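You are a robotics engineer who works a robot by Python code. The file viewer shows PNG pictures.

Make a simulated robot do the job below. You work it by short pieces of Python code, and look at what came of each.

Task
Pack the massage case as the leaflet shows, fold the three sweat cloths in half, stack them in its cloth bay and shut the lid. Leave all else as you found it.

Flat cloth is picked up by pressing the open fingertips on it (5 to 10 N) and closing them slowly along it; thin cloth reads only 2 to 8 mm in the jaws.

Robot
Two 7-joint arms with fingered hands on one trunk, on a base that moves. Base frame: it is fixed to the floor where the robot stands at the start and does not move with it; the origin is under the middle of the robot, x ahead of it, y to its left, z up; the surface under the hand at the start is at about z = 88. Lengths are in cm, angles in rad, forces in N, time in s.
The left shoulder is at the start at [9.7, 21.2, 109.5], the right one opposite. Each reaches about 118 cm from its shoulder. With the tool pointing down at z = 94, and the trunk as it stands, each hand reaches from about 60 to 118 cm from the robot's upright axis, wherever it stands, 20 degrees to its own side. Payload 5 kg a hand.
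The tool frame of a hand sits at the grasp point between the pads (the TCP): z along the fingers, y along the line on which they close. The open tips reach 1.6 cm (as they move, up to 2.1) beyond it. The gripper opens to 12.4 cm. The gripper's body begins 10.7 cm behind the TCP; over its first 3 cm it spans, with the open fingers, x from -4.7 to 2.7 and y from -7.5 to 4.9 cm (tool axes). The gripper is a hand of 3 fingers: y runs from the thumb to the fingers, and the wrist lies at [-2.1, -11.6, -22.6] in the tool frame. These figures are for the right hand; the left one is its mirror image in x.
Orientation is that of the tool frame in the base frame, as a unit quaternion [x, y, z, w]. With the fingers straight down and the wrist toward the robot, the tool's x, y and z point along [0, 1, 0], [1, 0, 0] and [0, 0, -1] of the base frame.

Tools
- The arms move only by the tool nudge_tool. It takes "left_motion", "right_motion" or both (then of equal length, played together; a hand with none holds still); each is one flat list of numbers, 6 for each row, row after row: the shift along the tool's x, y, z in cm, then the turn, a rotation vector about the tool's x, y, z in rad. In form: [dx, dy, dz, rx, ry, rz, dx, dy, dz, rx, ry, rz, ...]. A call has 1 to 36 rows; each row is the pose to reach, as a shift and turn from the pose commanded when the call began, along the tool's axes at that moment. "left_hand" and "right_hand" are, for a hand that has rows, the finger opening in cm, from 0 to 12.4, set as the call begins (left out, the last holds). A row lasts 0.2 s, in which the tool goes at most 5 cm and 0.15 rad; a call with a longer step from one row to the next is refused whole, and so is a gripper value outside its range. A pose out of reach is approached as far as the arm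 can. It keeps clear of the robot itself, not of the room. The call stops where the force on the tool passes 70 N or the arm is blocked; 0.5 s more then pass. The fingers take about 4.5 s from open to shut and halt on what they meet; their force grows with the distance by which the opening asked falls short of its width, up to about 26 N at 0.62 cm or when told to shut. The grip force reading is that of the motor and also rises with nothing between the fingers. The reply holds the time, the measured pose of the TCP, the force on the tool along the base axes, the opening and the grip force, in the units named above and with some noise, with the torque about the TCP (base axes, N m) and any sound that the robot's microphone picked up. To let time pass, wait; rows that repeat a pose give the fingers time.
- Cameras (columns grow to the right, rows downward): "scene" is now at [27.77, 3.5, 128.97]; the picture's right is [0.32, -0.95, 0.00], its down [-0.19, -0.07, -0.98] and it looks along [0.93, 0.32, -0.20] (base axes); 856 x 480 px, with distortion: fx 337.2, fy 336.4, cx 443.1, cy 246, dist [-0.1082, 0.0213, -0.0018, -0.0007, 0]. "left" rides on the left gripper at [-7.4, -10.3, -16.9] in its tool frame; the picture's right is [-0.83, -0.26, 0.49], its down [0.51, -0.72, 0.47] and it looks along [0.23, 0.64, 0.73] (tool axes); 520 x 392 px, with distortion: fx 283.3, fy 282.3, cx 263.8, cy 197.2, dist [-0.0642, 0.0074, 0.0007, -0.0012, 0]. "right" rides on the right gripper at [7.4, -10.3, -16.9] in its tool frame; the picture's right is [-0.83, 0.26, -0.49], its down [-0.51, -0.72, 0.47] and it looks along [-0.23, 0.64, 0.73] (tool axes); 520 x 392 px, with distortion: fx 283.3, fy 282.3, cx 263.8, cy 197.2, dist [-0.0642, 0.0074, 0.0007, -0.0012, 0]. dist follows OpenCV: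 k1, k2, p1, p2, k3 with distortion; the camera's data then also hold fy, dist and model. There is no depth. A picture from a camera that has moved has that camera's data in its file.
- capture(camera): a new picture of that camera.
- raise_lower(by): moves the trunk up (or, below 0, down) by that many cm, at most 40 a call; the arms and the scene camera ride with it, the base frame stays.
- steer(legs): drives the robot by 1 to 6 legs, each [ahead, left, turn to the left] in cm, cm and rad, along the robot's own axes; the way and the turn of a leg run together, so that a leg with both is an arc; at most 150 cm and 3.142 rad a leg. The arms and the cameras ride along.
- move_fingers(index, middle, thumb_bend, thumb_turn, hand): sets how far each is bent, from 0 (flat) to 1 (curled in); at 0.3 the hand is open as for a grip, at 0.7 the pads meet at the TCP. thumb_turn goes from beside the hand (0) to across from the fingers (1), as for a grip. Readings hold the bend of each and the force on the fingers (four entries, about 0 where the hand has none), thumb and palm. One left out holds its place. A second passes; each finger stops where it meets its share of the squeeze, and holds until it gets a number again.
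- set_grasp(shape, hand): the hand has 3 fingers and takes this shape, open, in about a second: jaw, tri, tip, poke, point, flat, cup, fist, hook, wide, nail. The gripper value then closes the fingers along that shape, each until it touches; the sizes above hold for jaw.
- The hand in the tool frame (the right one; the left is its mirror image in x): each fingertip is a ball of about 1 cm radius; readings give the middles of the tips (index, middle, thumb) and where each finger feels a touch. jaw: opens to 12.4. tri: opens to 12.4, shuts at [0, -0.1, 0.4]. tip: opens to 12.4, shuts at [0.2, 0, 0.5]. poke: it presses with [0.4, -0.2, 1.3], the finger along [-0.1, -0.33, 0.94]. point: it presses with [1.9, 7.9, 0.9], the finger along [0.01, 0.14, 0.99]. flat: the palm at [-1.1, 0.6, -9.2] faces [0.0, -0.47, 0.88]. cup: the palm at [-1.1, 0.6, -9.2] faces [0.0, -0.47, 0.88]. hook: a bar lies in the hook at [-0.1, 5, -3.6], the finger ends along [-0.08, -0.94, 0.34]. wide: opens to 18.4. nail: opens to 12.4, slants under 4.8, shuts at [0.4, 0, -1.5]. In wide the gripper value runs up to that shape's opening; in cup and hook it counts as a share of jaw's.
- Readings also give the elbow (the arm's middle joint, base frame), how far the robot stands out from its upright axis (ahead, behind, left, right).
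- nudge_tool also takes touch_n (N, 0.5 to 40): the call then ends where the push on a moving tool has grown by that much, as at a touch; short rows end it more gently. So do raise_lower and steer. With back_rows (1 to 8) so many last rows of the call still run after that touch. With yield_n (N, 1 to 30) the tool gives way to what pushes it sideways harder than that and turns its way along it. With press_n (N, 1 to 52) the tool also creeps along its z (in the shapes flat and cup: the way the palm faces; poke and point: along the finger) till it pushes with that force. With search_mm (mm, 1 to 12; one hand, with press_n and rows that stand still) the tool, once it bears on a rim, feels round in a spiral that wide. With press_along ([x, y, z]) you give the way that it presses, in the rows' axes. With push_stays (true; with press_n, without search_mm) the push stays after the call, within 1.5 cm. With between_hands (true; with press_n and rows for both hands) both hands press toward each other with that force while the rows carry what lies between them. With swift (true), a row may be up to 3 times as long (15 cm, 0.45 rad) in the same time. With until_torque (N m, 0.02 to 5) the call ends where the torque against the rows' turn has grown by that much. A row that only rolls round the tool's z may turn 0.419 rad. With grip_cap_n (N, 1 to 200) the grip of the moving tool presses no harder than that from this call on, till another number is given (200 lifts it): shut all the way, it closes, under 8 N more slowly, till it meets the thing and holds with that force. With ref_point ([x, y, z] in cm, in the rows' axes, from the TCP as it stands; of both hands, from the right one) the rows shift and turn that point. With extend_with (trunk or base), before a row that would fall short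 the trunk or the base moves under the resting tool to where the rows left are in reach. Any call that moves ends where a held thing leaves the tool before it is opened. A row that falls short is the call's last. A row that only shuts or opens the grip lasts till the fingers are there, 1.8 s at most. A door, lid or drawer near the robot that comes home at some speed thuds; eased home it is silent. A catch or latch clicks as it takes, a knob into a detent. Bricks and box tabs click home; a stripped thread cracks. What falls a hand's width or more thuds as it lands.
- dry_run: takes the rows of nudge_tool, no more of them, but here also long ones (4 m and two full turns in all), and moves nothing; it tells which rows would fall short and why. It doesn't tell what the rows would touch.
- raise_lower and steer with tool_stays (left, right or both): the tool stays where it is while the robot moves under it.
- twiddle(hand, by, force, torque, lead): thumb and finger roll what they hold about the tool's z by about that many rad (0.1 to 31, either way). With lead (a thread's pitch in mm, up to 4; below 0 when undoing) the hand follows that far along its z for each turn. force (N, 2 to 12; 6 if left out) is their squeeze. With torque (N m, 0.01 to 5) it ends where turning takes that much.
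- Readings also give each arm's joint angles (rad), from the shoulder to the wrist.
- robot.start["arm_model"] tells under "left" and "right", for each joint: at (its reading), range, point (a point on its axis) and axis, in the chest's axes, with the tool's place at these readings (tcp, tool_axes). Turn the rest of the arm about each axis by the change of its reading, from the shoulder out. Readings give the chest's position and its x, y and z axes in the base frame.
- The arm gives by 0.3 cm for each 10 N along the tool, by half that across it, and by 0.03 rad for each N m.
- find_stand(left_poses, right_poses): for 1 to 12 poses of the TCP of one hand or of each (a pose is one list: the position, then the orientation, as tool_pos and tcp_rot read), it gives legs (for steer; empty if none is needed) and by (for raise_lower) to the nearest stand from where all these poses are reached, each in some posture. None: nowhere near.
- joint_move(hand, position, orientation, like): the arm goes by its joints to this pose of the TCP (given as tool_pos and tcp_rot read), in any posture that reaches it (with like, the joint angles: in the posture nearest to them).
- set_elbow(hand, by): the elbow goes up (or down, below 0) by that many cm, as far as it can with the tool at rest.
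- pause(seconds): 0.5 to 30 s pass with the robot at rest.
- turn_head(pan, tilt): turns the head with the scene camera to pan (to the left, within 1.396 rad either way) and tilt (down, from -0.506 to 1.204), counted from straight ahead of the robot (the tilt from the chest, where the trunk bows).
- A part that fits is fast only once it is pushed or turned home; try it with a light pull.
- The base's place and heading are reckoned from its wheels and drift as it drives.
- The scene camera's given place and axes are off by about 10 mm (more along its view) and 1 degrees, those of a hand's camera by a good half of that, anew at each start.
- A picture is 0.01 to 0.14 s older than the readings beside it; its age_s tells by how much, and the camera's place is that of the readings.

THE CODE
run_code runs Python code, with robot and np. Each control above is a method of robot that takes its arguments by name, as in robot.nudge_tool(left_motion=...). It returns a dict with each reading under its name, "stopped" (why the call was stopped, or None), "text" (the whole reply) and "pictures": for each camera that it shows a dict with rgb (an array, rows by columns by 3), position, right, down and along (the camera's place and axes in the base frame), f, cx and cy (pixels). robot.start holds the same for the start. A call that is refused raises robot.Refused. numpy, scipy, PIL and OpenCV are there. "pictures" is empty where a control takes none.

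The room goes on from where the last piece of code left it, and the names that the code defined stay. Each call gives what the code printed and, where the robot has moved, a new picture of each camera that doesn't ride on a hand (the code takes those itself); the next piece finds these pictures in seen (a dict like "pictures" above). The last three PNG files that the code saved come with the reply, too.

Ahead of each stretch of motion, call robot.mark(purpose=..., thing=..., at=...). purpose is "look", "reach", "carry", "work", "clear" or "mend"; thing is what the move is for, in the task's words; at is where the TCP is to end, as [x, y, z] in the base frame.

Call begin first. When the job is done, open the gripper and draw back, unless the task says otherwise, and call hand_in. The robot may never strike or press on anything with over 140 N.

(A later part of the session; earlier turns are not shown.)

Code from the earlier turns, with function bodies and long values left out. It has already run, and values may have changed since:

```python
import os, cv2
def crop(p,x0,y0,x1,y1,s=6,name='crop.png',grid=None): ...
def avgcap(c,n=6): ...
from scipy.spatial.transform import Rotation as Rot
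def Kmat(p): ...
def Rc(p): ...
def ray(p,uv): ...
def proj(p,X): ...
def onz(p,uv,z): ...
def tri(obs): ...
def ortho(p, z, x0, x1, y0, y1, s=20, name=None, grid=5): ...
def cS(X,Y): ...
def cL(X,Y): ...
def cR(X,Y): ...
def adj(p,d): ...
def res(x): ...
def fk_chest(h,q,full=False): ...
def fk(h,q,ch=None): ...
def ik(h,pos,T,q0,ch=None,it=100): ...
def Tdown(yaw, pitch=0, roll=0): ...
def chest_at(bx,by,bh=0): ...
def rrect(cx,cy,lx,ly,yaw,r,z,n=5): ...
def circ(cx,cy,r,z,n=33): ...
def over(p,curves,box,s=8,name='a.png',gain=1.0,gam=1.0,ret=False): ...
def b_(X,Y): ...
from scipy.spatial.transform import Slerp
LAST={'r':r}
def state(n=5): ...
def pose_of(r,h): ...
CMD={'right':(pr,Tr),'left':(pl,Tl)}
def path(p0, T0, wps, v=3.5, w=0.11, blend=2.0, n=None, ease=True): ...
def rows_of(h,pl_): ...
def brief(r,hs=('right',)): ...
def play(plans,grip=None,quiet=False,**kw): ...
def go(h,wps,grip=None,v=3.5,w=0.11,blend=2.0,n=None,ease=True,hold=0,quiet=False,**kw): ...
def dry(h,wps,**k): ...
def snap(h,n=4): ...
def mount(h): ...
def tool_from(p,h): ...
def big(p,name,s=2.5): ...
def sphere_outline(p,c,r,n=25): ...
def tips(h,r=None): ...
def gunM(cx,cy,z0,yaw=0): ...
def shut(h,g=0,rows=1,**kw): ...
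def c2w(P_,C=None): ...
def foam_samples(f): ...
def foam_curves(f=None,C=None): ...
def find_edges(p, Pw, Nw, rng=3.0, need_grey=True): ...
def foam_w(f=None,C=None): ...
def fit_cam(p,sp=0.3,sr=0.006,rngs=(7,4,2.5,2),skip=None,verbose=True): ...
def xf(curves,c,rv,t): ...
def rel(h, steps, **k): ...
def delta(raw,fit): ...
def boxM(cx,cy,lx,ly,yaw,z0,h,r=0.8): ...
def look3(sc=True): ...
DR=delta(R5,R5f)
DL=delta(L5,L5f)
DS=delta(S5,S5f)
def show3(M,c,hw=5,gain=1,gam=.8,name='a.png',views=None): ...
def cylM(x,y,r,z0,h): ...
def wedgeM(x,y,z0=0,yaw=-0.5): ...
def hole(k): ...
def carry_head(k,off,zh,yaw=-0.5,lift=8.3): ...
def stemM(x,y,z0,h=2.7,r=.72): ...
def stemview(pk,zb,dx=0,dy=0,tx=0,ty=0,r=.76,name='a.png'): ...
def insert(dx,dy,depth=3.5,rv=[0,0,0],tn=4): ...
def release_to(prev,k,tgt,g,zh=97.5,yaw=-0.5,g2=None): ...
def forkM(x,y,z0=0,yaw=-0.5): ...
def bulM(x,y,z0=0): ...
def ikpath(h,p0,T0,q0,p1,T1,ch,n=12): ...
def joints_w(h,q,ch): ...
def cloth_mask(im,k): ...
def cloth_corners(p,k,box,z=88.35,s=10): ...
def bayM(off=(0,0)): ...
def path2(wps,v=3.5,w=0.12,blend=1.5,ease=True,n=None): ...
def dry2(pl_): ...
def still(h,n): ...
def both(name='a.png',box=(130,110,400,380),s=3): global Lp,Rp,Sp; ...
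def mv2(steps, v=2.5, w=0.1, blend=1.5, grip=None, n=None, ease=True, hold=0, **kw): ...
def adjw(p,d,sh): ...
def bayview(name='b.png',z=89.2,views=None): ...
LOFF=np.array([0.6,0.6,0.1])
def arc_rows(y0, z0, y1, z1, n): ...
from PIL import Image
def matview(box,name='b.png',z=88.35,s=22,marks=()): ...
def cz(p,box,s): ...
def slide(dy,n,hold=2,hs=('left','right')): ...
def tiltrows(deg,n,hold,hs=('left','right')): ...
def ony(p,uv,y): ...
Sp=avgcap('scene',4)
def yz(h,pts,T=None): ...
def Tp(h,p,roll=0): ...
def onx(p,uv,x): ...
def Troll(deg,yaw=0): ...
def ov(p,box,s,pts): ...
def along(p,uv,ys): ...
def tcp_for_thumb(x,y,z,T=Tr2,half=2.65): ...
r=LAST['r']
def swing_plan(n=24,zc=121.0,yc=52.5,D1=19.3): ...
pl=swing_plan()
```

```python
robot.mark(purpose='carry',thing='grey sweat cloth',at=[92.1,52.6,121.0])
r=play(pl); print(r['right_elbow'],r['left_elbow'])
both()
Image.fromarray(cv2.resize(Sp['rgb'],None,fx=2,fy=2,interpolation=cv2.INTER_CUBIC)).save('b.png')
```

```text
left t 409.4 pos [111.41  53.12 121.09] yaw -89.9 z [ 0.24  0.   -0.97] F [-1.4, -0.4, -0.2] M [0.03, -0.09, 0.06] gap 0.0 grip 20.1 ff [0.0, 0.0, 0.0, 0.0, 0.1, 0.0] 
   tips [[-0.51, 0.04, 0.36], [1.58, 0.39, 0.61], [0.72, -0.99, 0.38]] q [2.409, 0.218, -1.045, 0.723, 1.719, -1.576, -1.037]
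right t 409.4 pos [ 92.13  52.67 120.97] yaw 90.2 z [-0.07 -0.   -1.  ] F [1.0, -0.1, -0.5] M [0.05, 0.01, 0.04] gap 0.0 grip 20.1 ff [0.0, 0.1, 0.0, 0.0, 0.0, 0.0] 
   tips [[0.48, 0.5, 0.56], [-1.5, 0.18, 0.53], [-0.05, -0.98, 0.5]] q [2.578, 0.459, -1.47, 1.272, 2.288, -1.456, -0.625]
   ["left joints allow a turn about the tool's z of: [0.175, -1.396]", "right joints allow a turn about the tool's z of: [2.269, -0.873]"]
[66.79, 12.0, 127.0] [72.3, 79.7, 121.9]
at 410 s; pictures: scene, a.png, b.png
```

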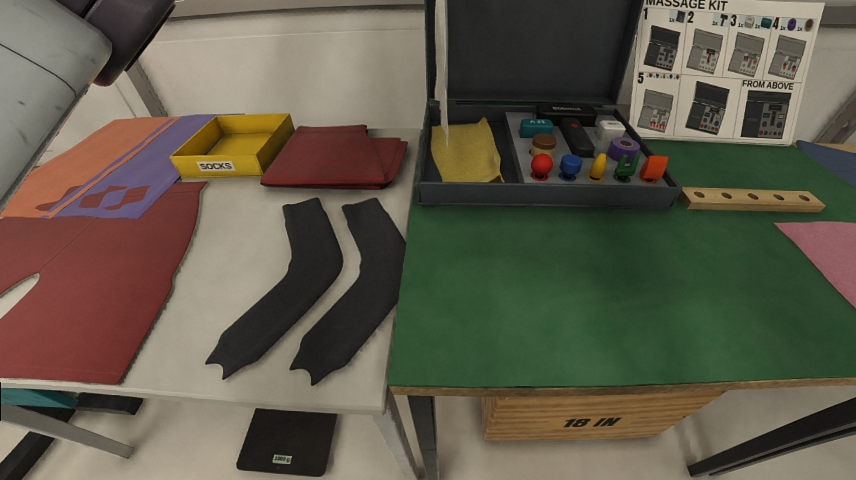

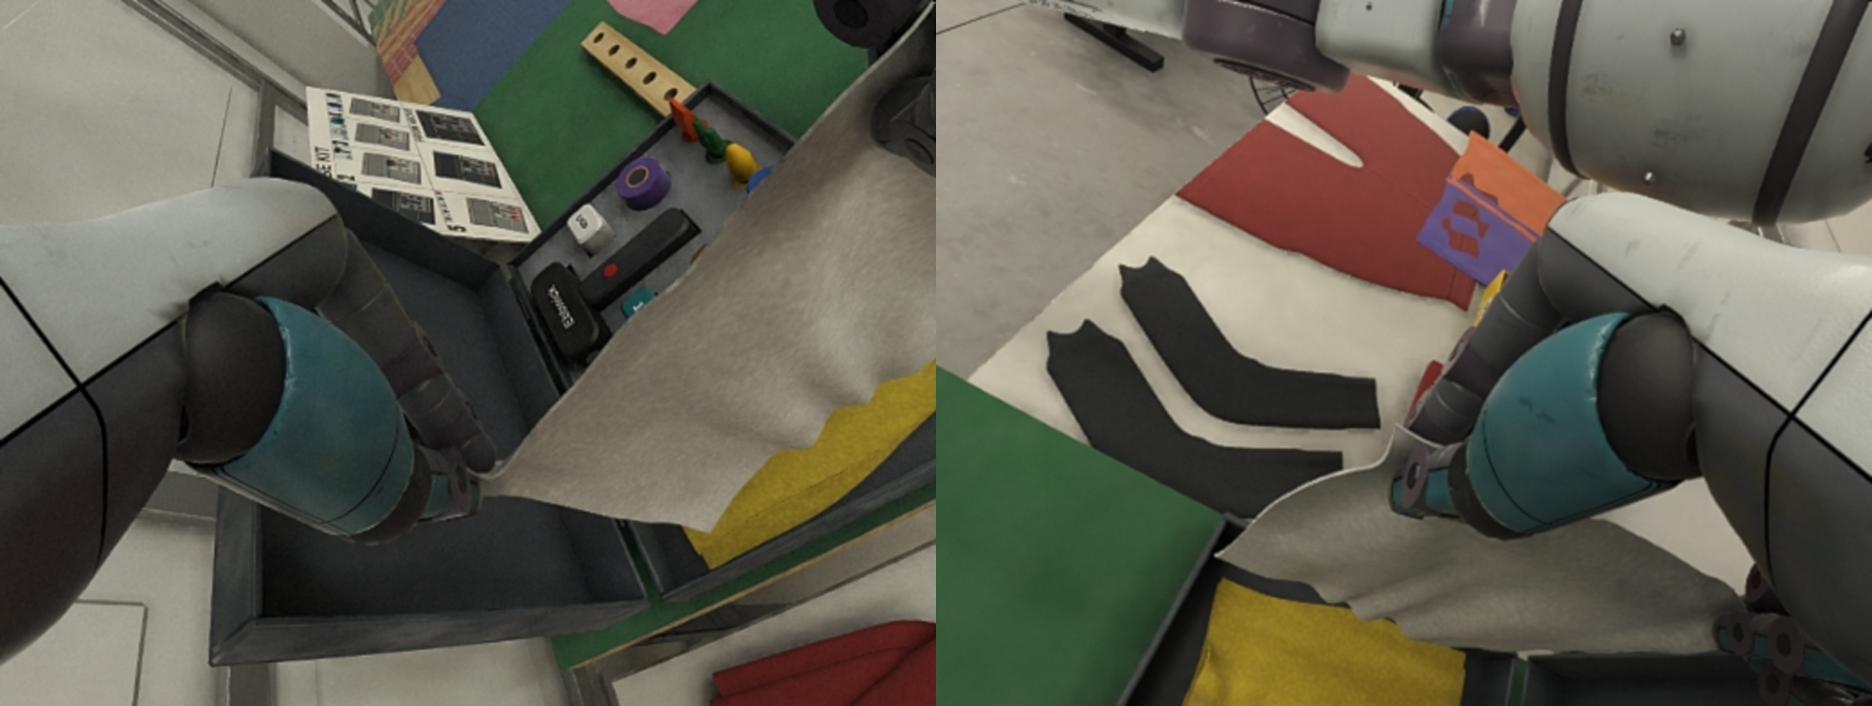

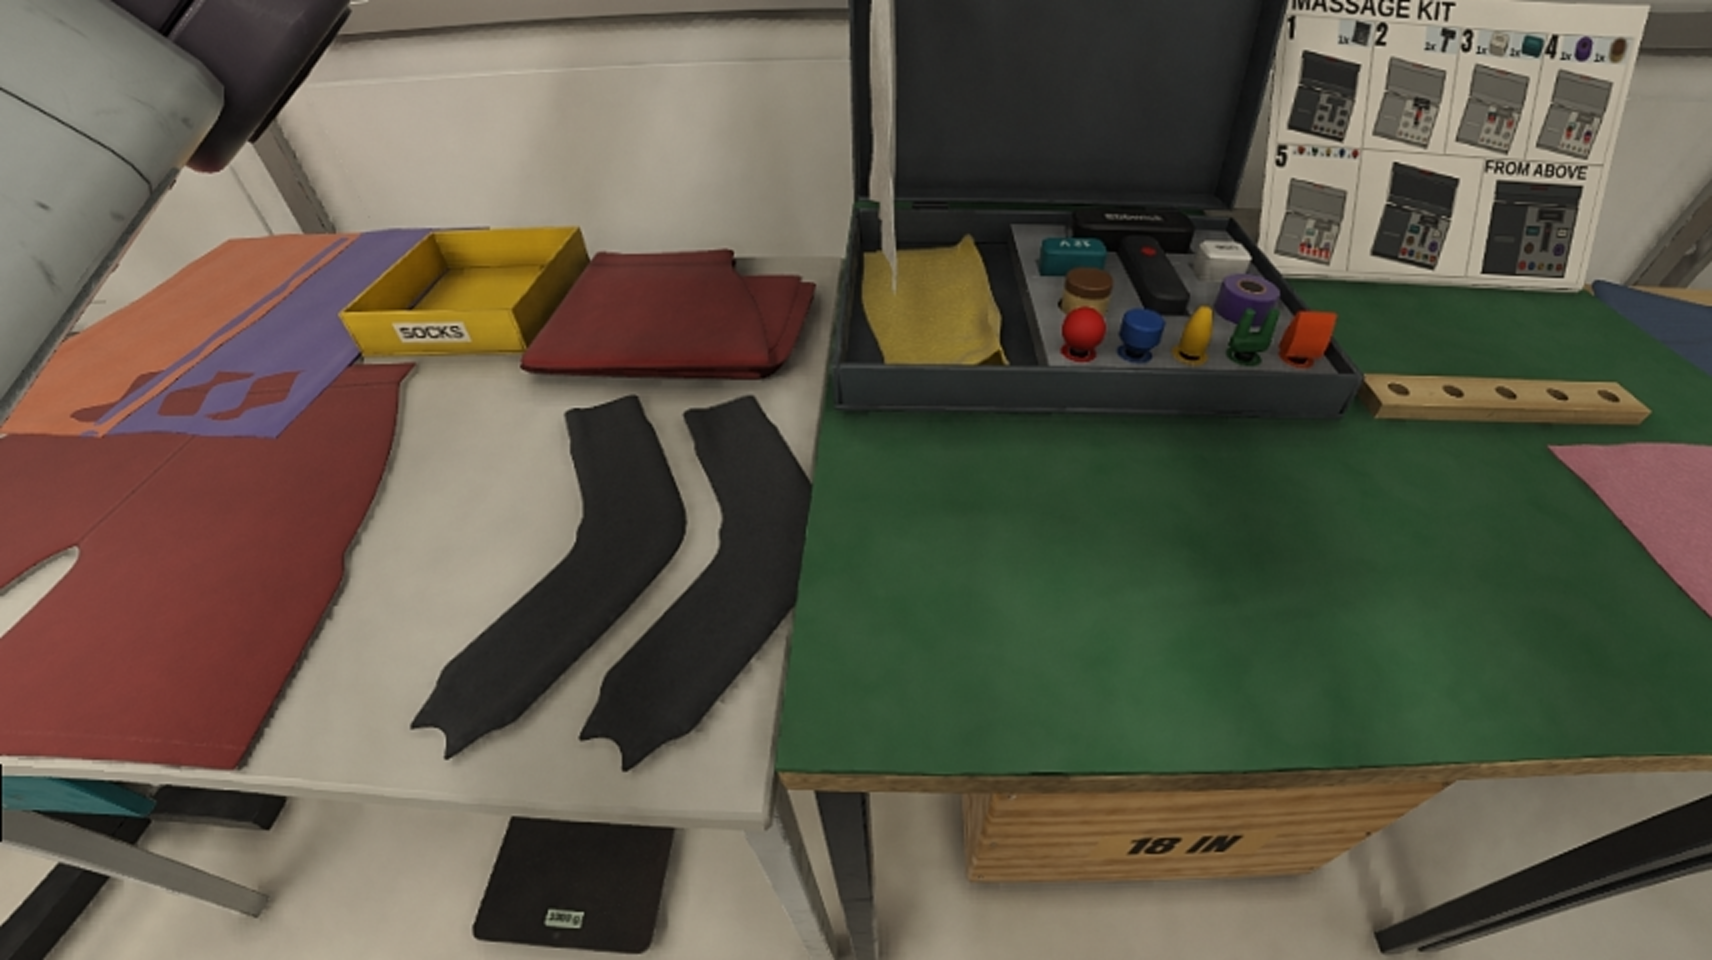

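```python
both()
La,Ra,Sa=adjw(Lp,DL,LOFF),adj(Rp,DR),adj(Sp,DS)
ims=[]
for p in (La,Ra):
    ims.append(ortho_y(p) if 'ortho_y' in globals() else None)
def orthoy(p,y,x0,x1,z0,z1,s=22):
    X,Z=np.meshgrid(np.linspace(x0,x1,int((x1-x0)*s)),np.linspace(z1,z0,int((z1-z0)*s)))
    P=np.c_[X.ravel(),np.full(X.size,y),Z.ravel()]
    uv=np.asarray(proj(p,P)).reshape(X.shape+(2,)).astype(np.float32)
    im=cv2.remap(p['rgb'],uv[...,0],uv[...,1],cv2.INTER_CUBIC)
    for x in range(int(np.ceil(x0/5))*5,int(x1)+1,5):
        cv2.line(im,(int((x-x0)*s),0),(int((x-x0)*s),im.shape[0]),(0,255,255),1); cv2.putText(im,str(x),(int((x-x0)*s)+2,12),0,0.4,(255,255,0))
    for z in range(int(np.ceil(z0/5))*5,int(z1)+1,5):
        cv2.line(im,(0,int((z1-z)*s)),(im.shape[1],int((z1-z)*s)),(0,255,255),1); cv2.putText(im,str(z),(2,int((z1-z)*s)-2),0,0.4,(255,255,0))
    return im
Image.fromarray(np.hstack([orthoy(p,52.5,84,120,90,126) for p in (La,Ra)])).save('b.png')
print(tri([(Ra,(154.4,308.9)),(Sa,(447,148.5))]))
print(ony(La,(395.6,295),52.5))
```

```text
(array([87.27, 51.34, 98.63]), [array([-0.6,  0.9]), array([-0.8, -0.2])])
[111.58  52.5   91.44]
at 410 s; pictures: a.png, b.png
```

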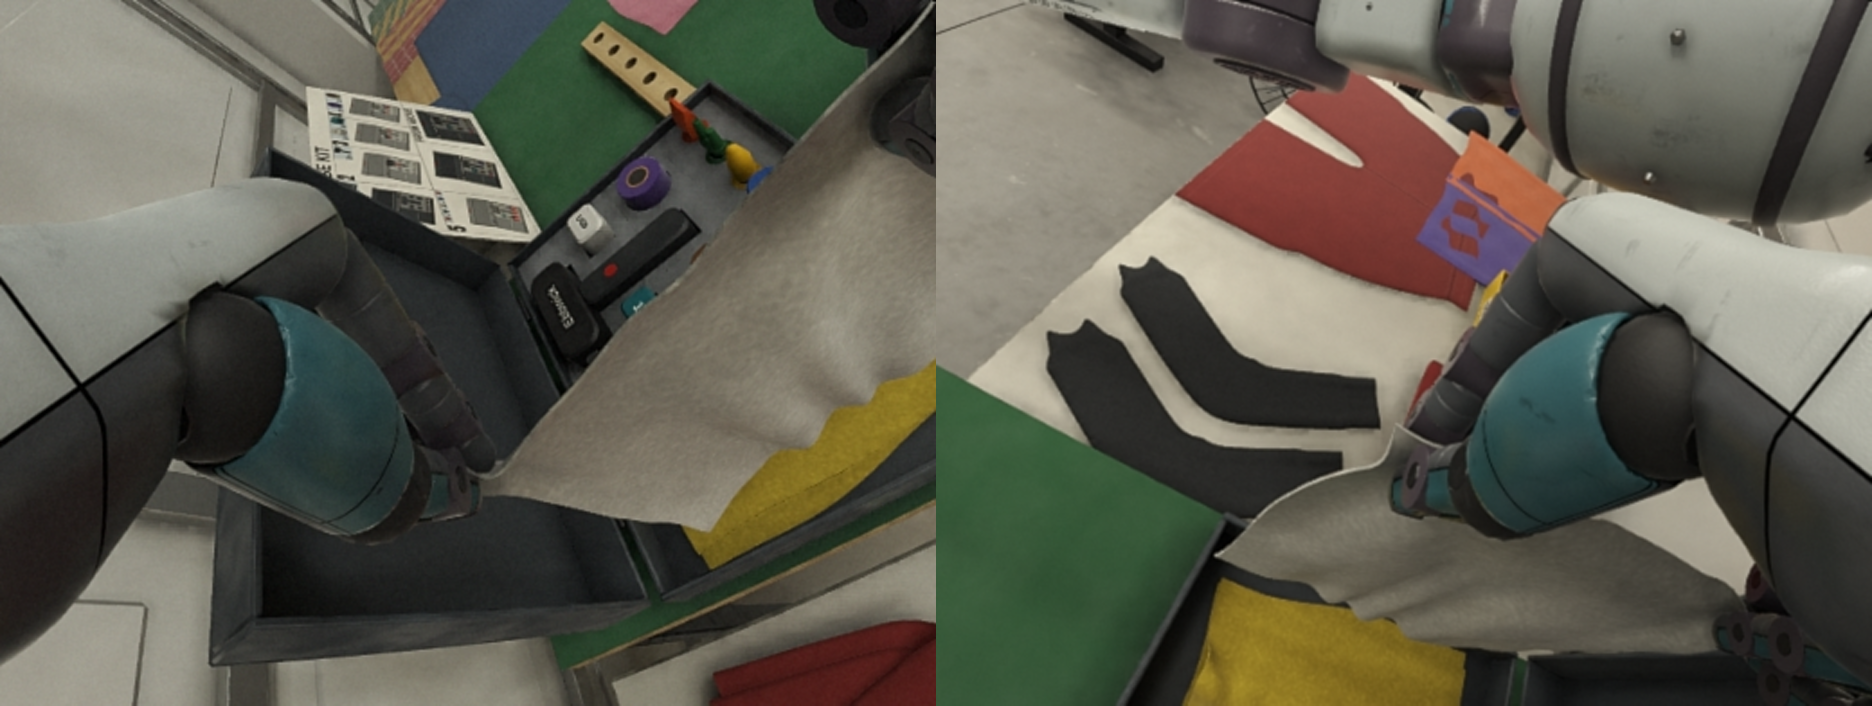

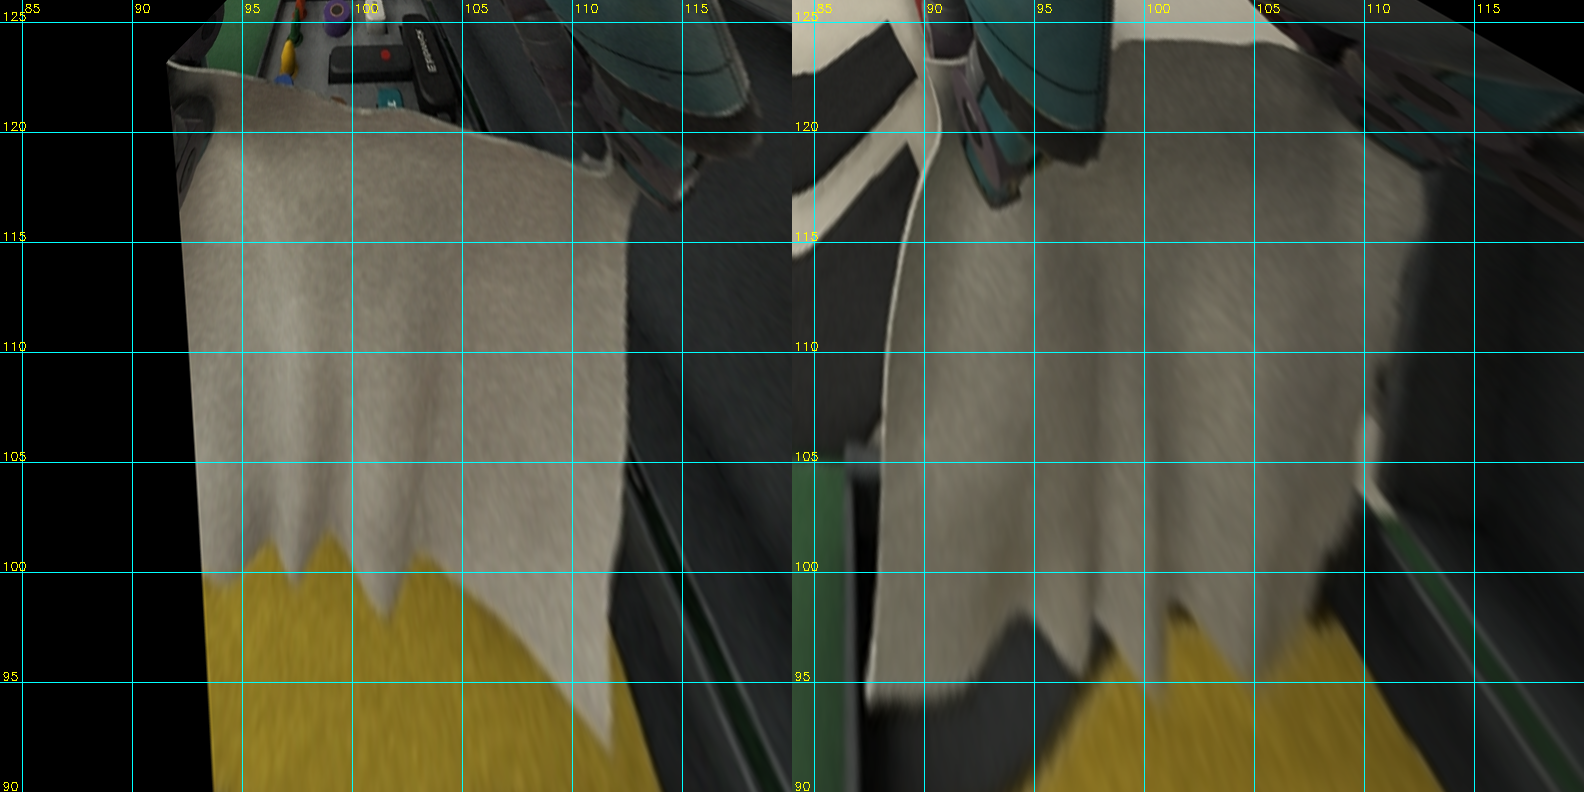

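```python
Lq=avgcap('left',4); Rq=avgcap('right',4); Sq=avgcap('scene',4)
La,Ra,Sa=adjw(Lq,DL,LOFF),adj(Rq,DR),adj(Sq,DS)
Image.fromarray(np.hstack([cz(Lq,(220,200,420,320),5),cz(Rq,(240,272,480,392),5)[:, :1000]])).save('a.png')
Image.fromarray(np.hstack([cz(Sq,(410,0,490,160),6),cz(Rq,(400,272,520,392),8)])).save('b.png')
for y in (52.5,53,53.5,54,54.5):
    P=ony(La,(395.6,295),y); print(P.round(2),(proj(Ra,P)-[240,272])*5+[1000,0],(proj(Sa,P)-[410,0])*6)
```

```text
[111.58  52.5   91.44] [1238.5   491.84] [175.75 730.81]
[111.01  53.    93.56] [1259.96  466.63] [160.5  680.66]
[110.44  53.5   95.67] [1282.8   439.71] [144.47 627.99]
[109.87  54.    97.79] [1307.17  410.92] [127.58 572.64]
[109.29  54.5   99.9 ] [1333.2   380.06] [109.78 514.42]
at 410 s; pictures: a.png, b.png
```

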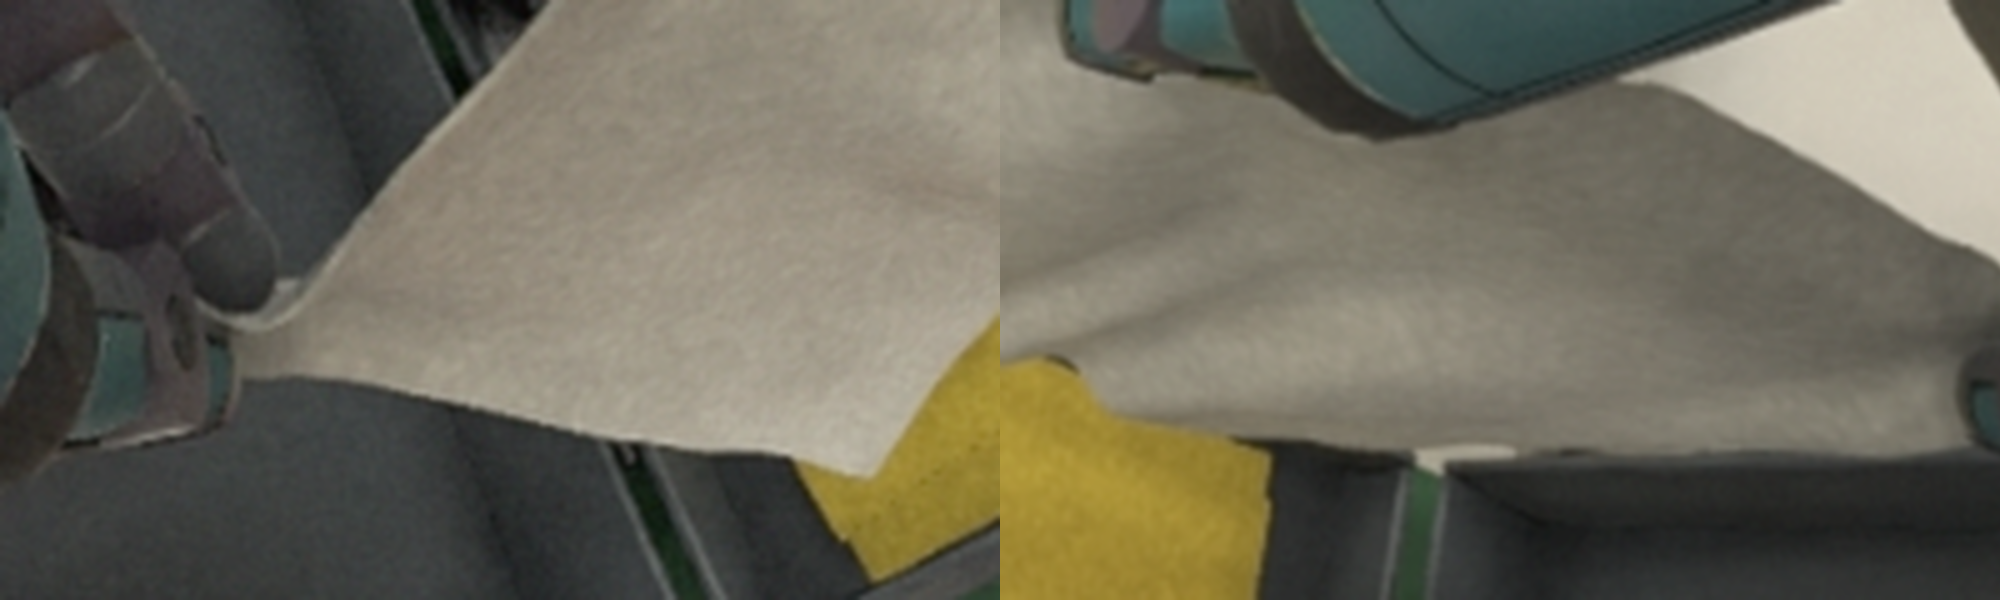

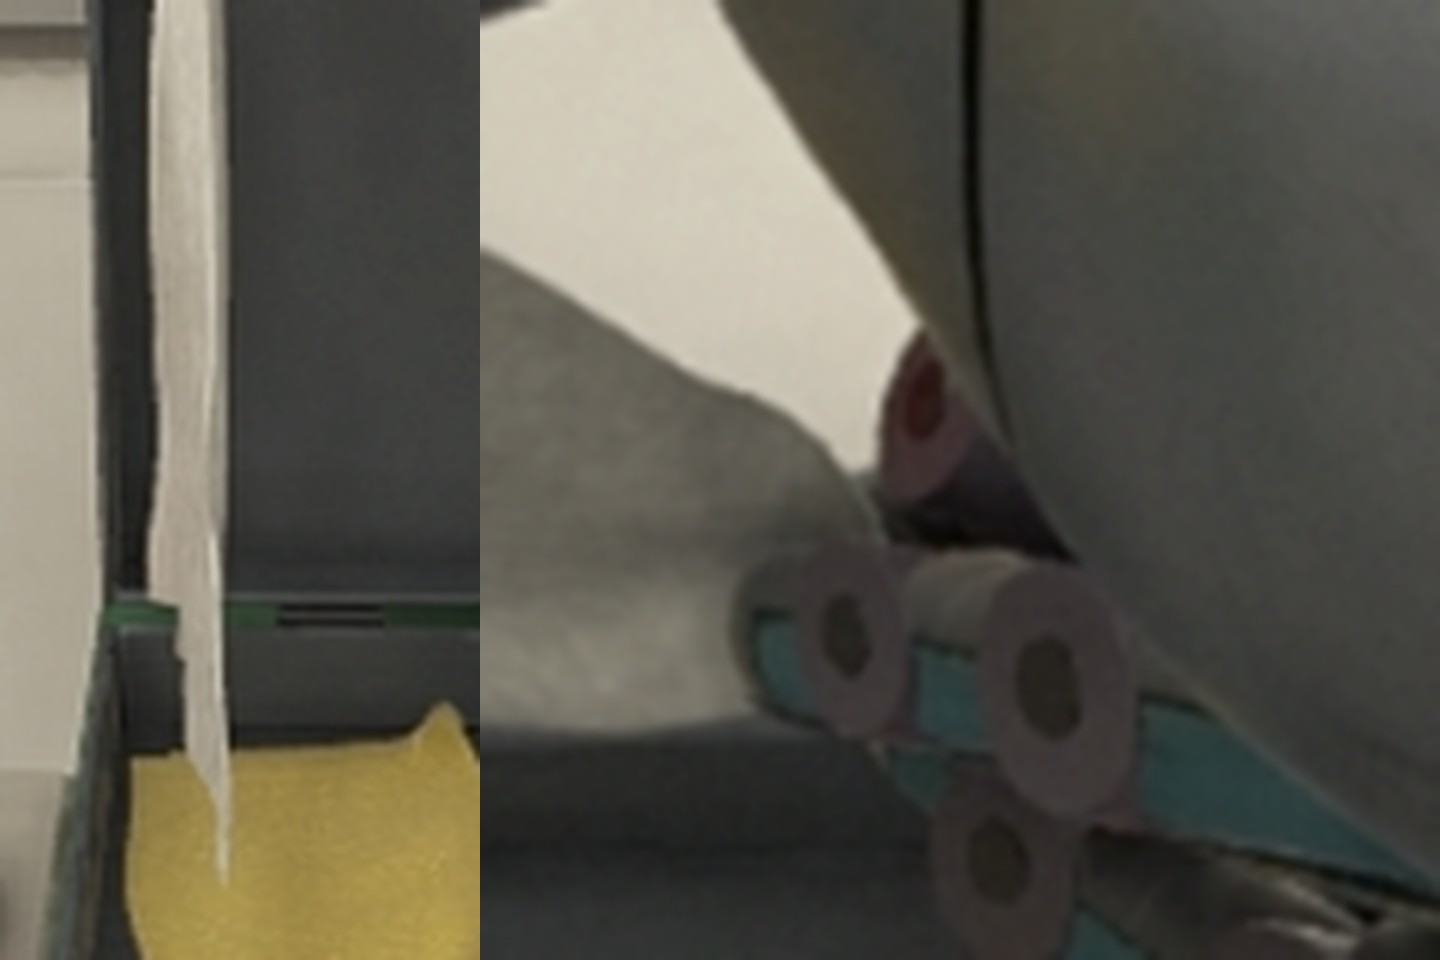

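```python
robot.mark(purpose='carry',thing='grey sweat cloth',at=[92.0,54.2,113.6])
wps={'right':[((92.0,53.1,118.4),Tp('right',-2)),((92.0,54.2,113.6),Tp('right',0))],
     'left':[((111.4,53.3,120.6),Tp('left',17)),((111.4,54.0,115.9),Tp('left',18))]}
pl=path2(wps,v=1.0,w=0.04,blend=1.0,n=10); dry2(pl)
print([round(np.linalg.norm(a[0]-b[0]),2) for a,b in zip(pl['left'],pl['right'])])
r=play(pl); both()
La,Ra,Sa=adjw(Lp,DL,LOFF),adj(Rp,DR),adj(Sp,DS)
Image.fromarray(np.hstack([orthoy(p,53.6,84,120,85,121) for p in (La,Ra)]+[cz(Sp,(400,30,532,228),4)])).save('b.png')
```

```text
10 every row is in reach
left fingertips at the last pose, as now bent (base frame): [[111.1, 54.0, 115.3], [113.1, 53.6, 115.8], [112.2, 55.0, 115.7]]
right fingertips at the last pose, as now bent (base frame): [[91.6, 54.6, 113.1], [93.5, 54.3, 113.1], [92.1, 53.1, 113.1]]
[np.float64(19.3), np.float64(19.34), np.float64(19.39), np.float64(19.44), np.float64(19.46), np.float64(19.48), np.float64(19.5), np.float64(19.52), np.float64(19.53), np.float64(19.54)]
right t 412.5 pos [ 92.11  54.19 113.61] yaw 90.1 z [-0. -0. -1.] F [1.1, 0.0, -0.2] M [0.01, 0.05, 0.06] gap 0.0 grip 19.6 ff [0.0, 0.0, 0.1, 0.0, 0.0, 0.0] 
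   tips [[0.41, 0.62, 0.56], [-1.5, 0.18, 0.53], [-0.05, -0.98, 0.5]] q [2.52, 0.506, -1.508, 1.428, 2.204, -1.297, -0.621]
left t 412.5 pos [111.42  54.02 115.9 ] yaw -90.2 z [ 0.3   0.   -0.95] F [-1.0, -0.6, -0.5] M [0.05, -0.06, 0.04] gap 0.0 grip 19.9 ff [0.0, 0.1, 0.1, 0.1, 0.0, 0.0] 
   tips [[-0.51, 0.04, 0.36], [1.58, 0.39, 0.61], [0.72, -0.99, 0.38]] q [2.307, 0.316, -1.035, 0.937, 1.677, -1.485, -1.004]
   ["left joints allow a turn about the tool's z of: [0.524, -1.396]", "right joints allow a turn about the tool's z of: [2.269, -1.396]"]
at 413 s; pictures: scene, a.png
```

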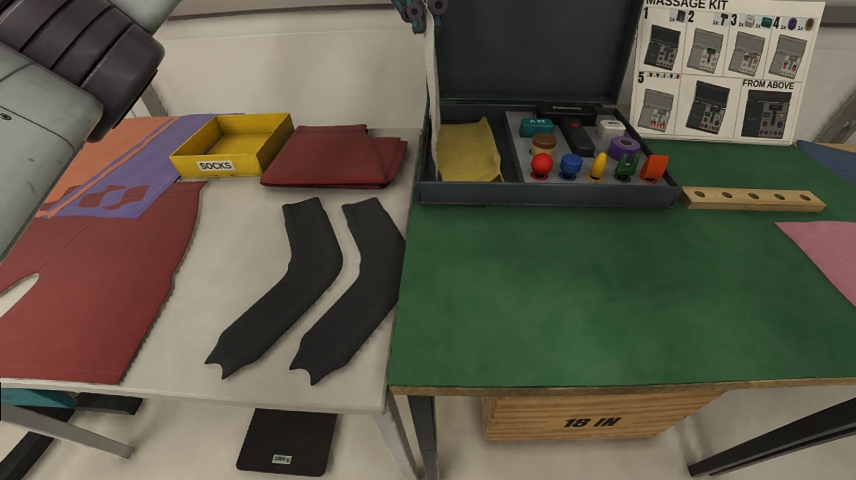

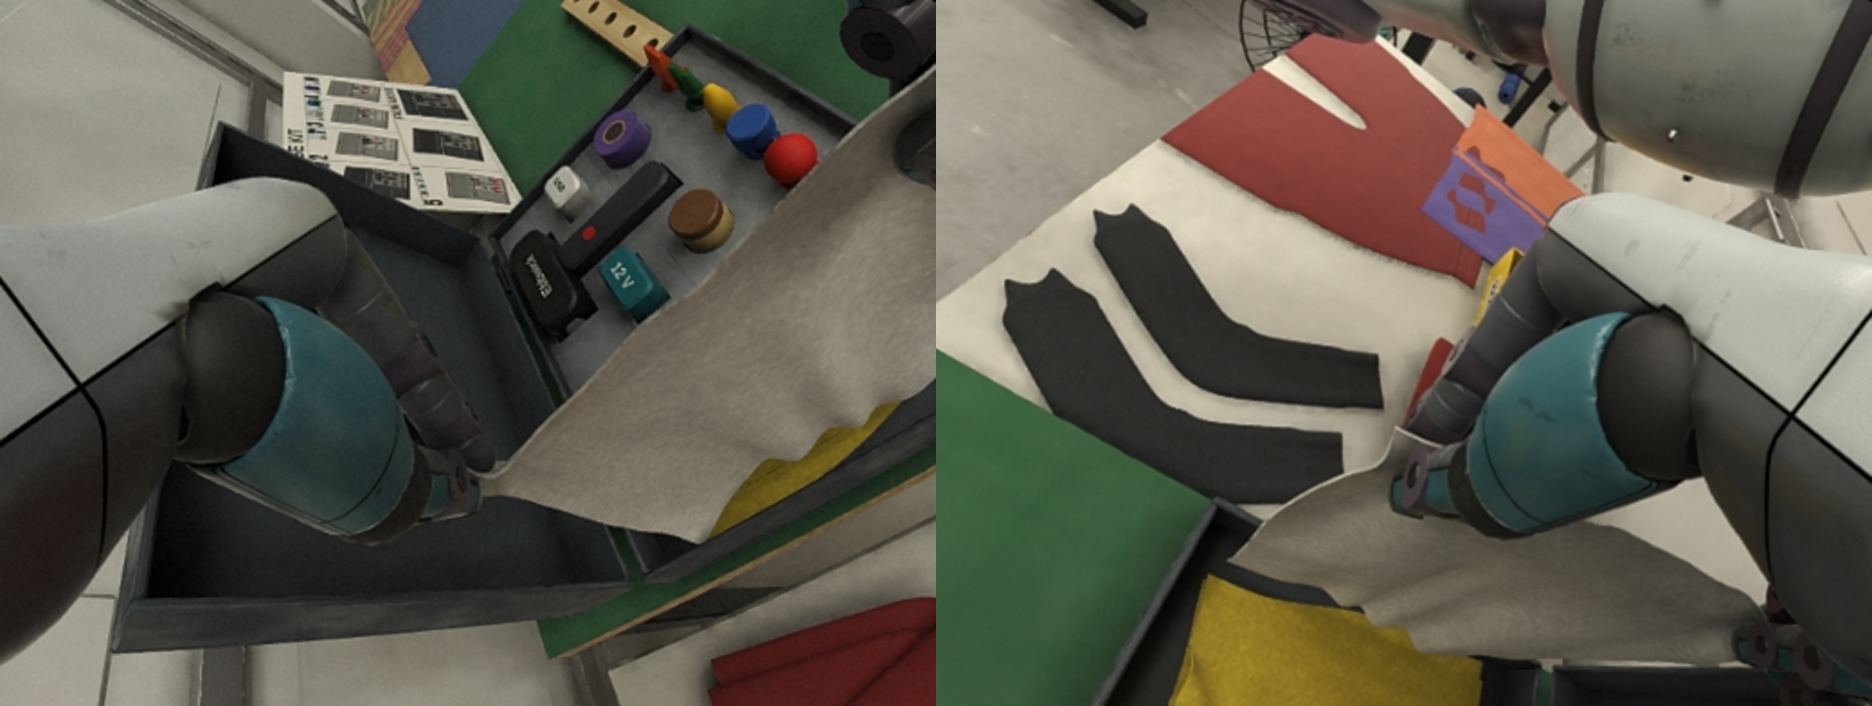

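```python
both()
La,Ra,Sa=adjw(Lp,DL,LOFF),adj(Rp,DR),adj(Sp,DS)
Image.fromarray(np.hstack([orthoy(p,53.6,84,120,85,121) for p in (La,Ra)]+[cz(Sp,(400,30,500,228),4)])).save('c.png')
print(tri([(Ra,((1228-936)/1.8,563/1.8)),(Sa,(438.5,176))]))
for y in (53.5,54,54.5,55): print(ony(La,(704/1.8,543/1.8),y), (proj(Sa,ony(La,(704/1.8,543/1.8),y))-[400,30])*4)
```

```text
(array([89.63, 52.65, 92.2 ]), [array([-0.5,  0.7]), array([-0.6, -0.2])])
[114.9   53.5   85.27] [141.35 441.01]
[114.12  54.    87.4 ] [131.59 413.3 ]
[113.34  54.5   89.54] [121.32 384.17]
[112.57  55.    91.68] [110.49 353.5 ]
at 413 s; pictures: a.png, c.png
```

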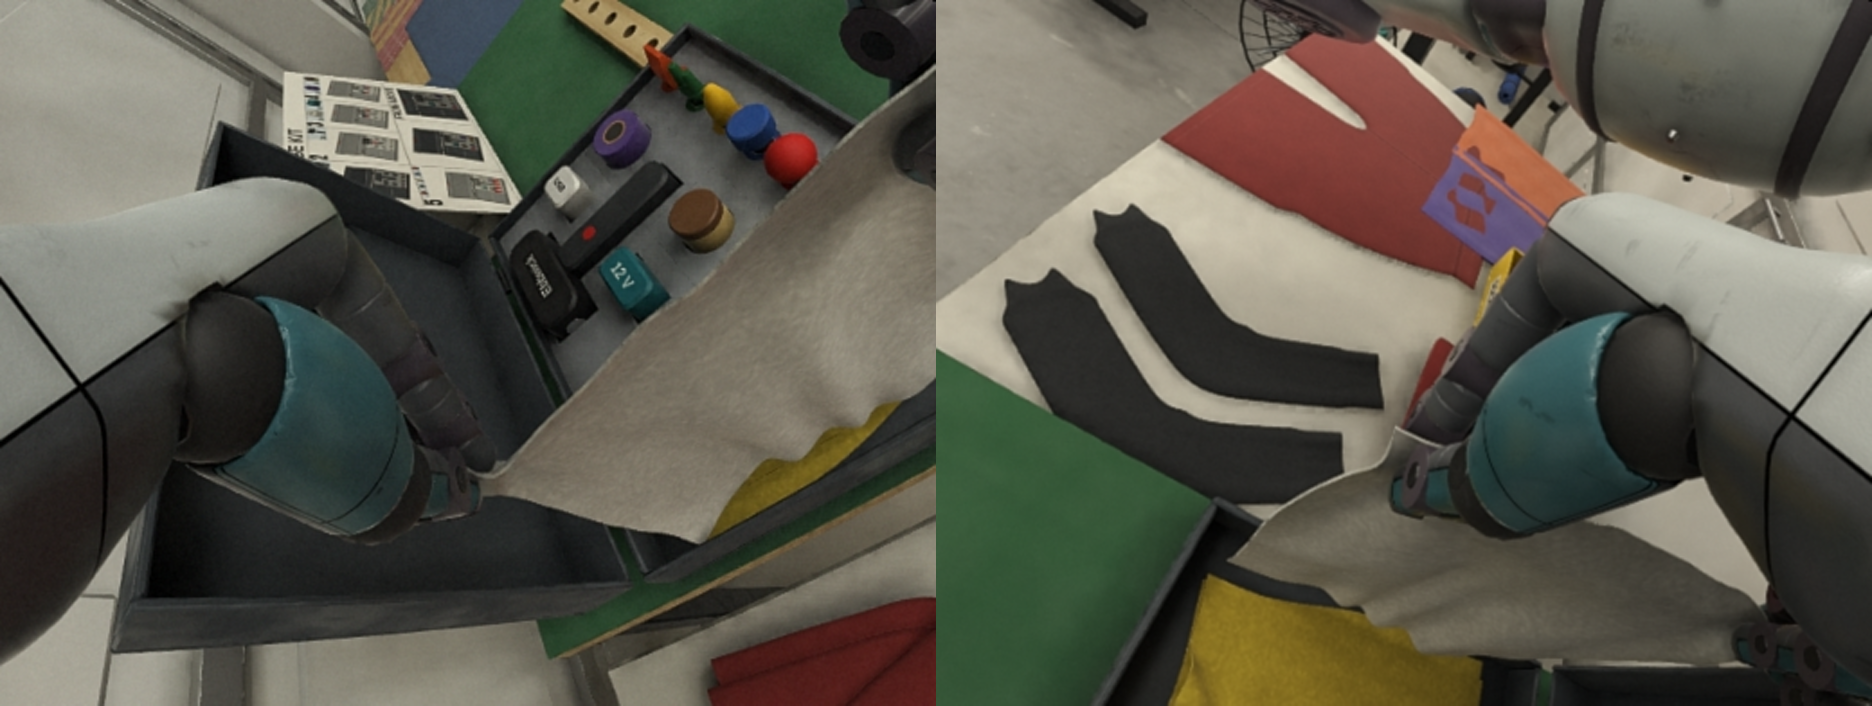

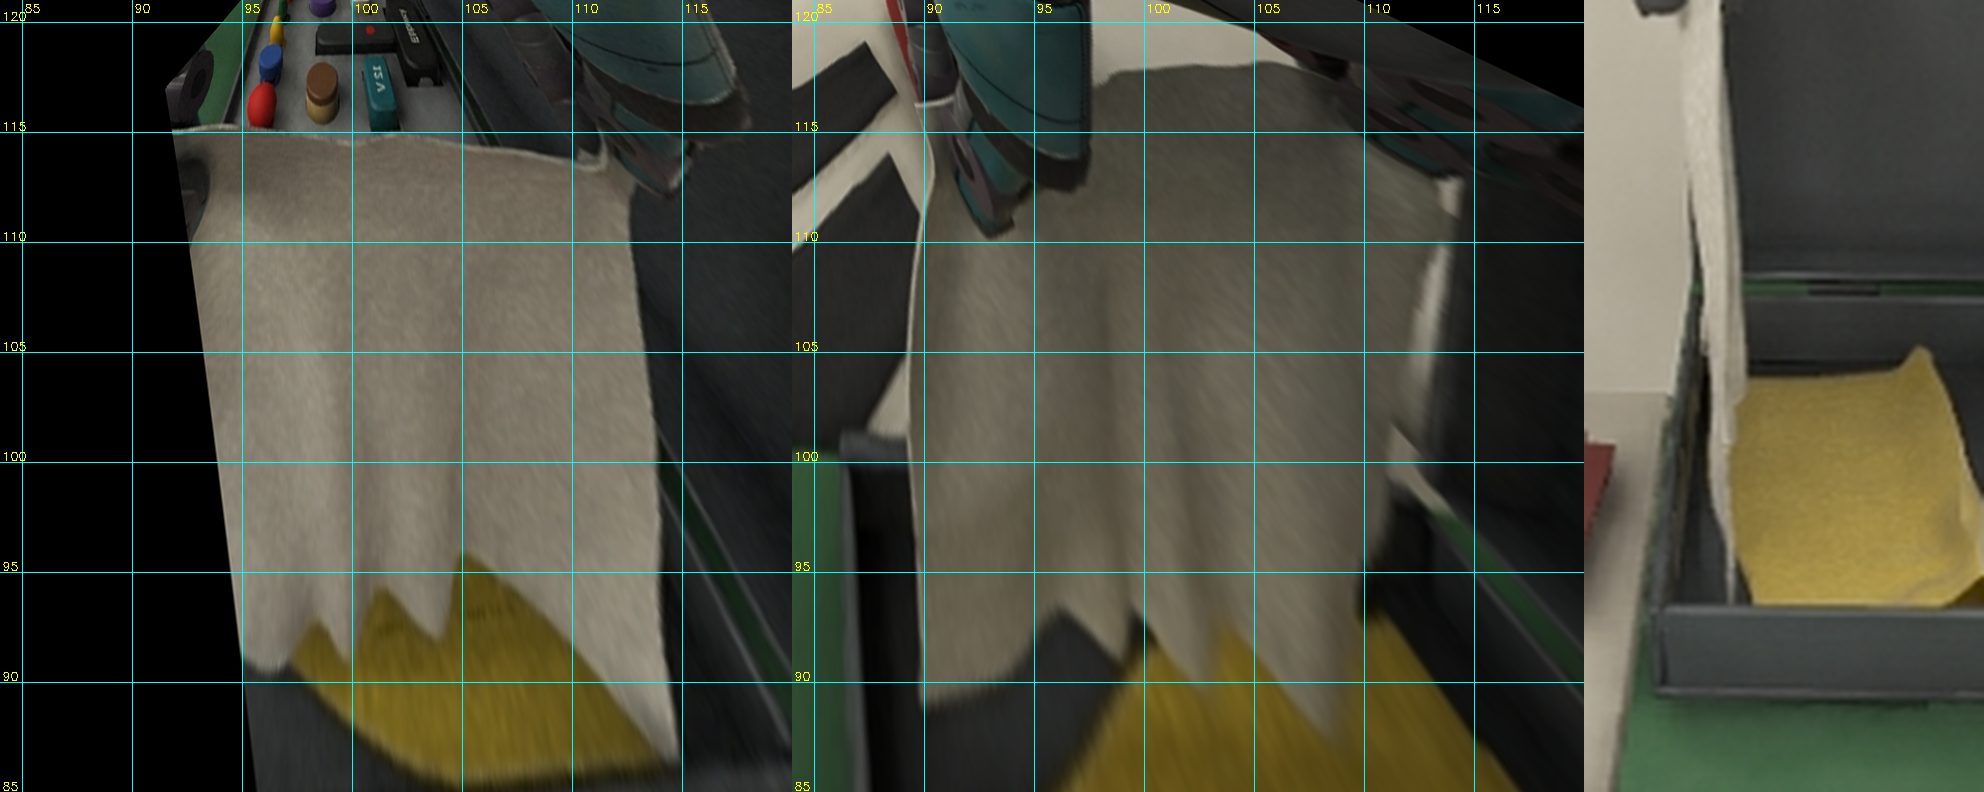

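```python
robot.mark(purpose='work',thing='grey sweat cloth',at=[92.5,41.3,102.0])
PR=[(54.0,111.6),(51.2,109.8),(47.0,106.5),(43.2,103.4),(41.3,102.0)]
xr_=[92.4,92.5,92.5,92.5,92.5]; dyl=[-0.4,-0.2,0.1,0.4,0.45]
wps={'right':[((x,y,z),Tp('right',0)) for x,(y,z) in zip(xr_,PR)],
     'left':[((x+19.35,y+d,z+2.25),Tp('left',18)) for x,(y,z),d in zip(xr_,PR,dyl)]}
pl=path2(wps,v=1.1,w=0.04,blend=0.8); dry2(pl)
r=play(pl); both()
bayview('b.png',z=89.5)
```

```text
19 every row is in reach
left fingertips at the last pose, as now bent (base frame): [[111.6, 41.7, 103.8], [113.6, 41.3, 104.2], [112.7, 42.7, 104.1]]
right fingertips at the last pose, as now bent (base frame): [[92.0, 41.9, 101.5], [93.9, 41.5, 101.5], [92.5, 40.3, 101.5]]
right t 417.0 pos [ 92.46  41.34 101.97] yaw 89.5 z [ 0.01 -0.   -1.  ] F [0.9, 0.4, 0.0] M [-0.04, 0.04, 0.07] gap 0.0 grip 20.4 ff [0.0, 0.0, 0.0, 0.1, 0.1, 0.0] 
   tips [[0.41, 0.62, 0.56], [-1.5, 0.18, 0.53], [-0.05, -0.98, 0.5]] q [2.379, 0.752, -1.538, 1.578, 2.145, -1.248, -0.773]
left t 417.0 pos [111.89  41.67 104.34] yaw -89.8 z [ 0.31 -0.   -0.95] F [-0.9, -0.1, -0.5] M [-0.03, -0.09, 0.04] gap 0.0 grip 20.3 ff [0.1, 0.0, 0.0, 0.0, 0.0, 0.1] 
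   tips [[-0.51, 0.04, 0.36], [1.58, 0.39, 0.61], [0.72, -0.99, 0.38]] q [2.185, 0.204, -1.115, 0.99, 1.593, -1.288, -0.916]
   ["left joints allow a turn about the tool's z of: [0.698, -1.396]", "right joints allow a turn about the tool's z of: [2.443, -1.571]"]
at 417 s; pictures: scene, a.png, b.png
```

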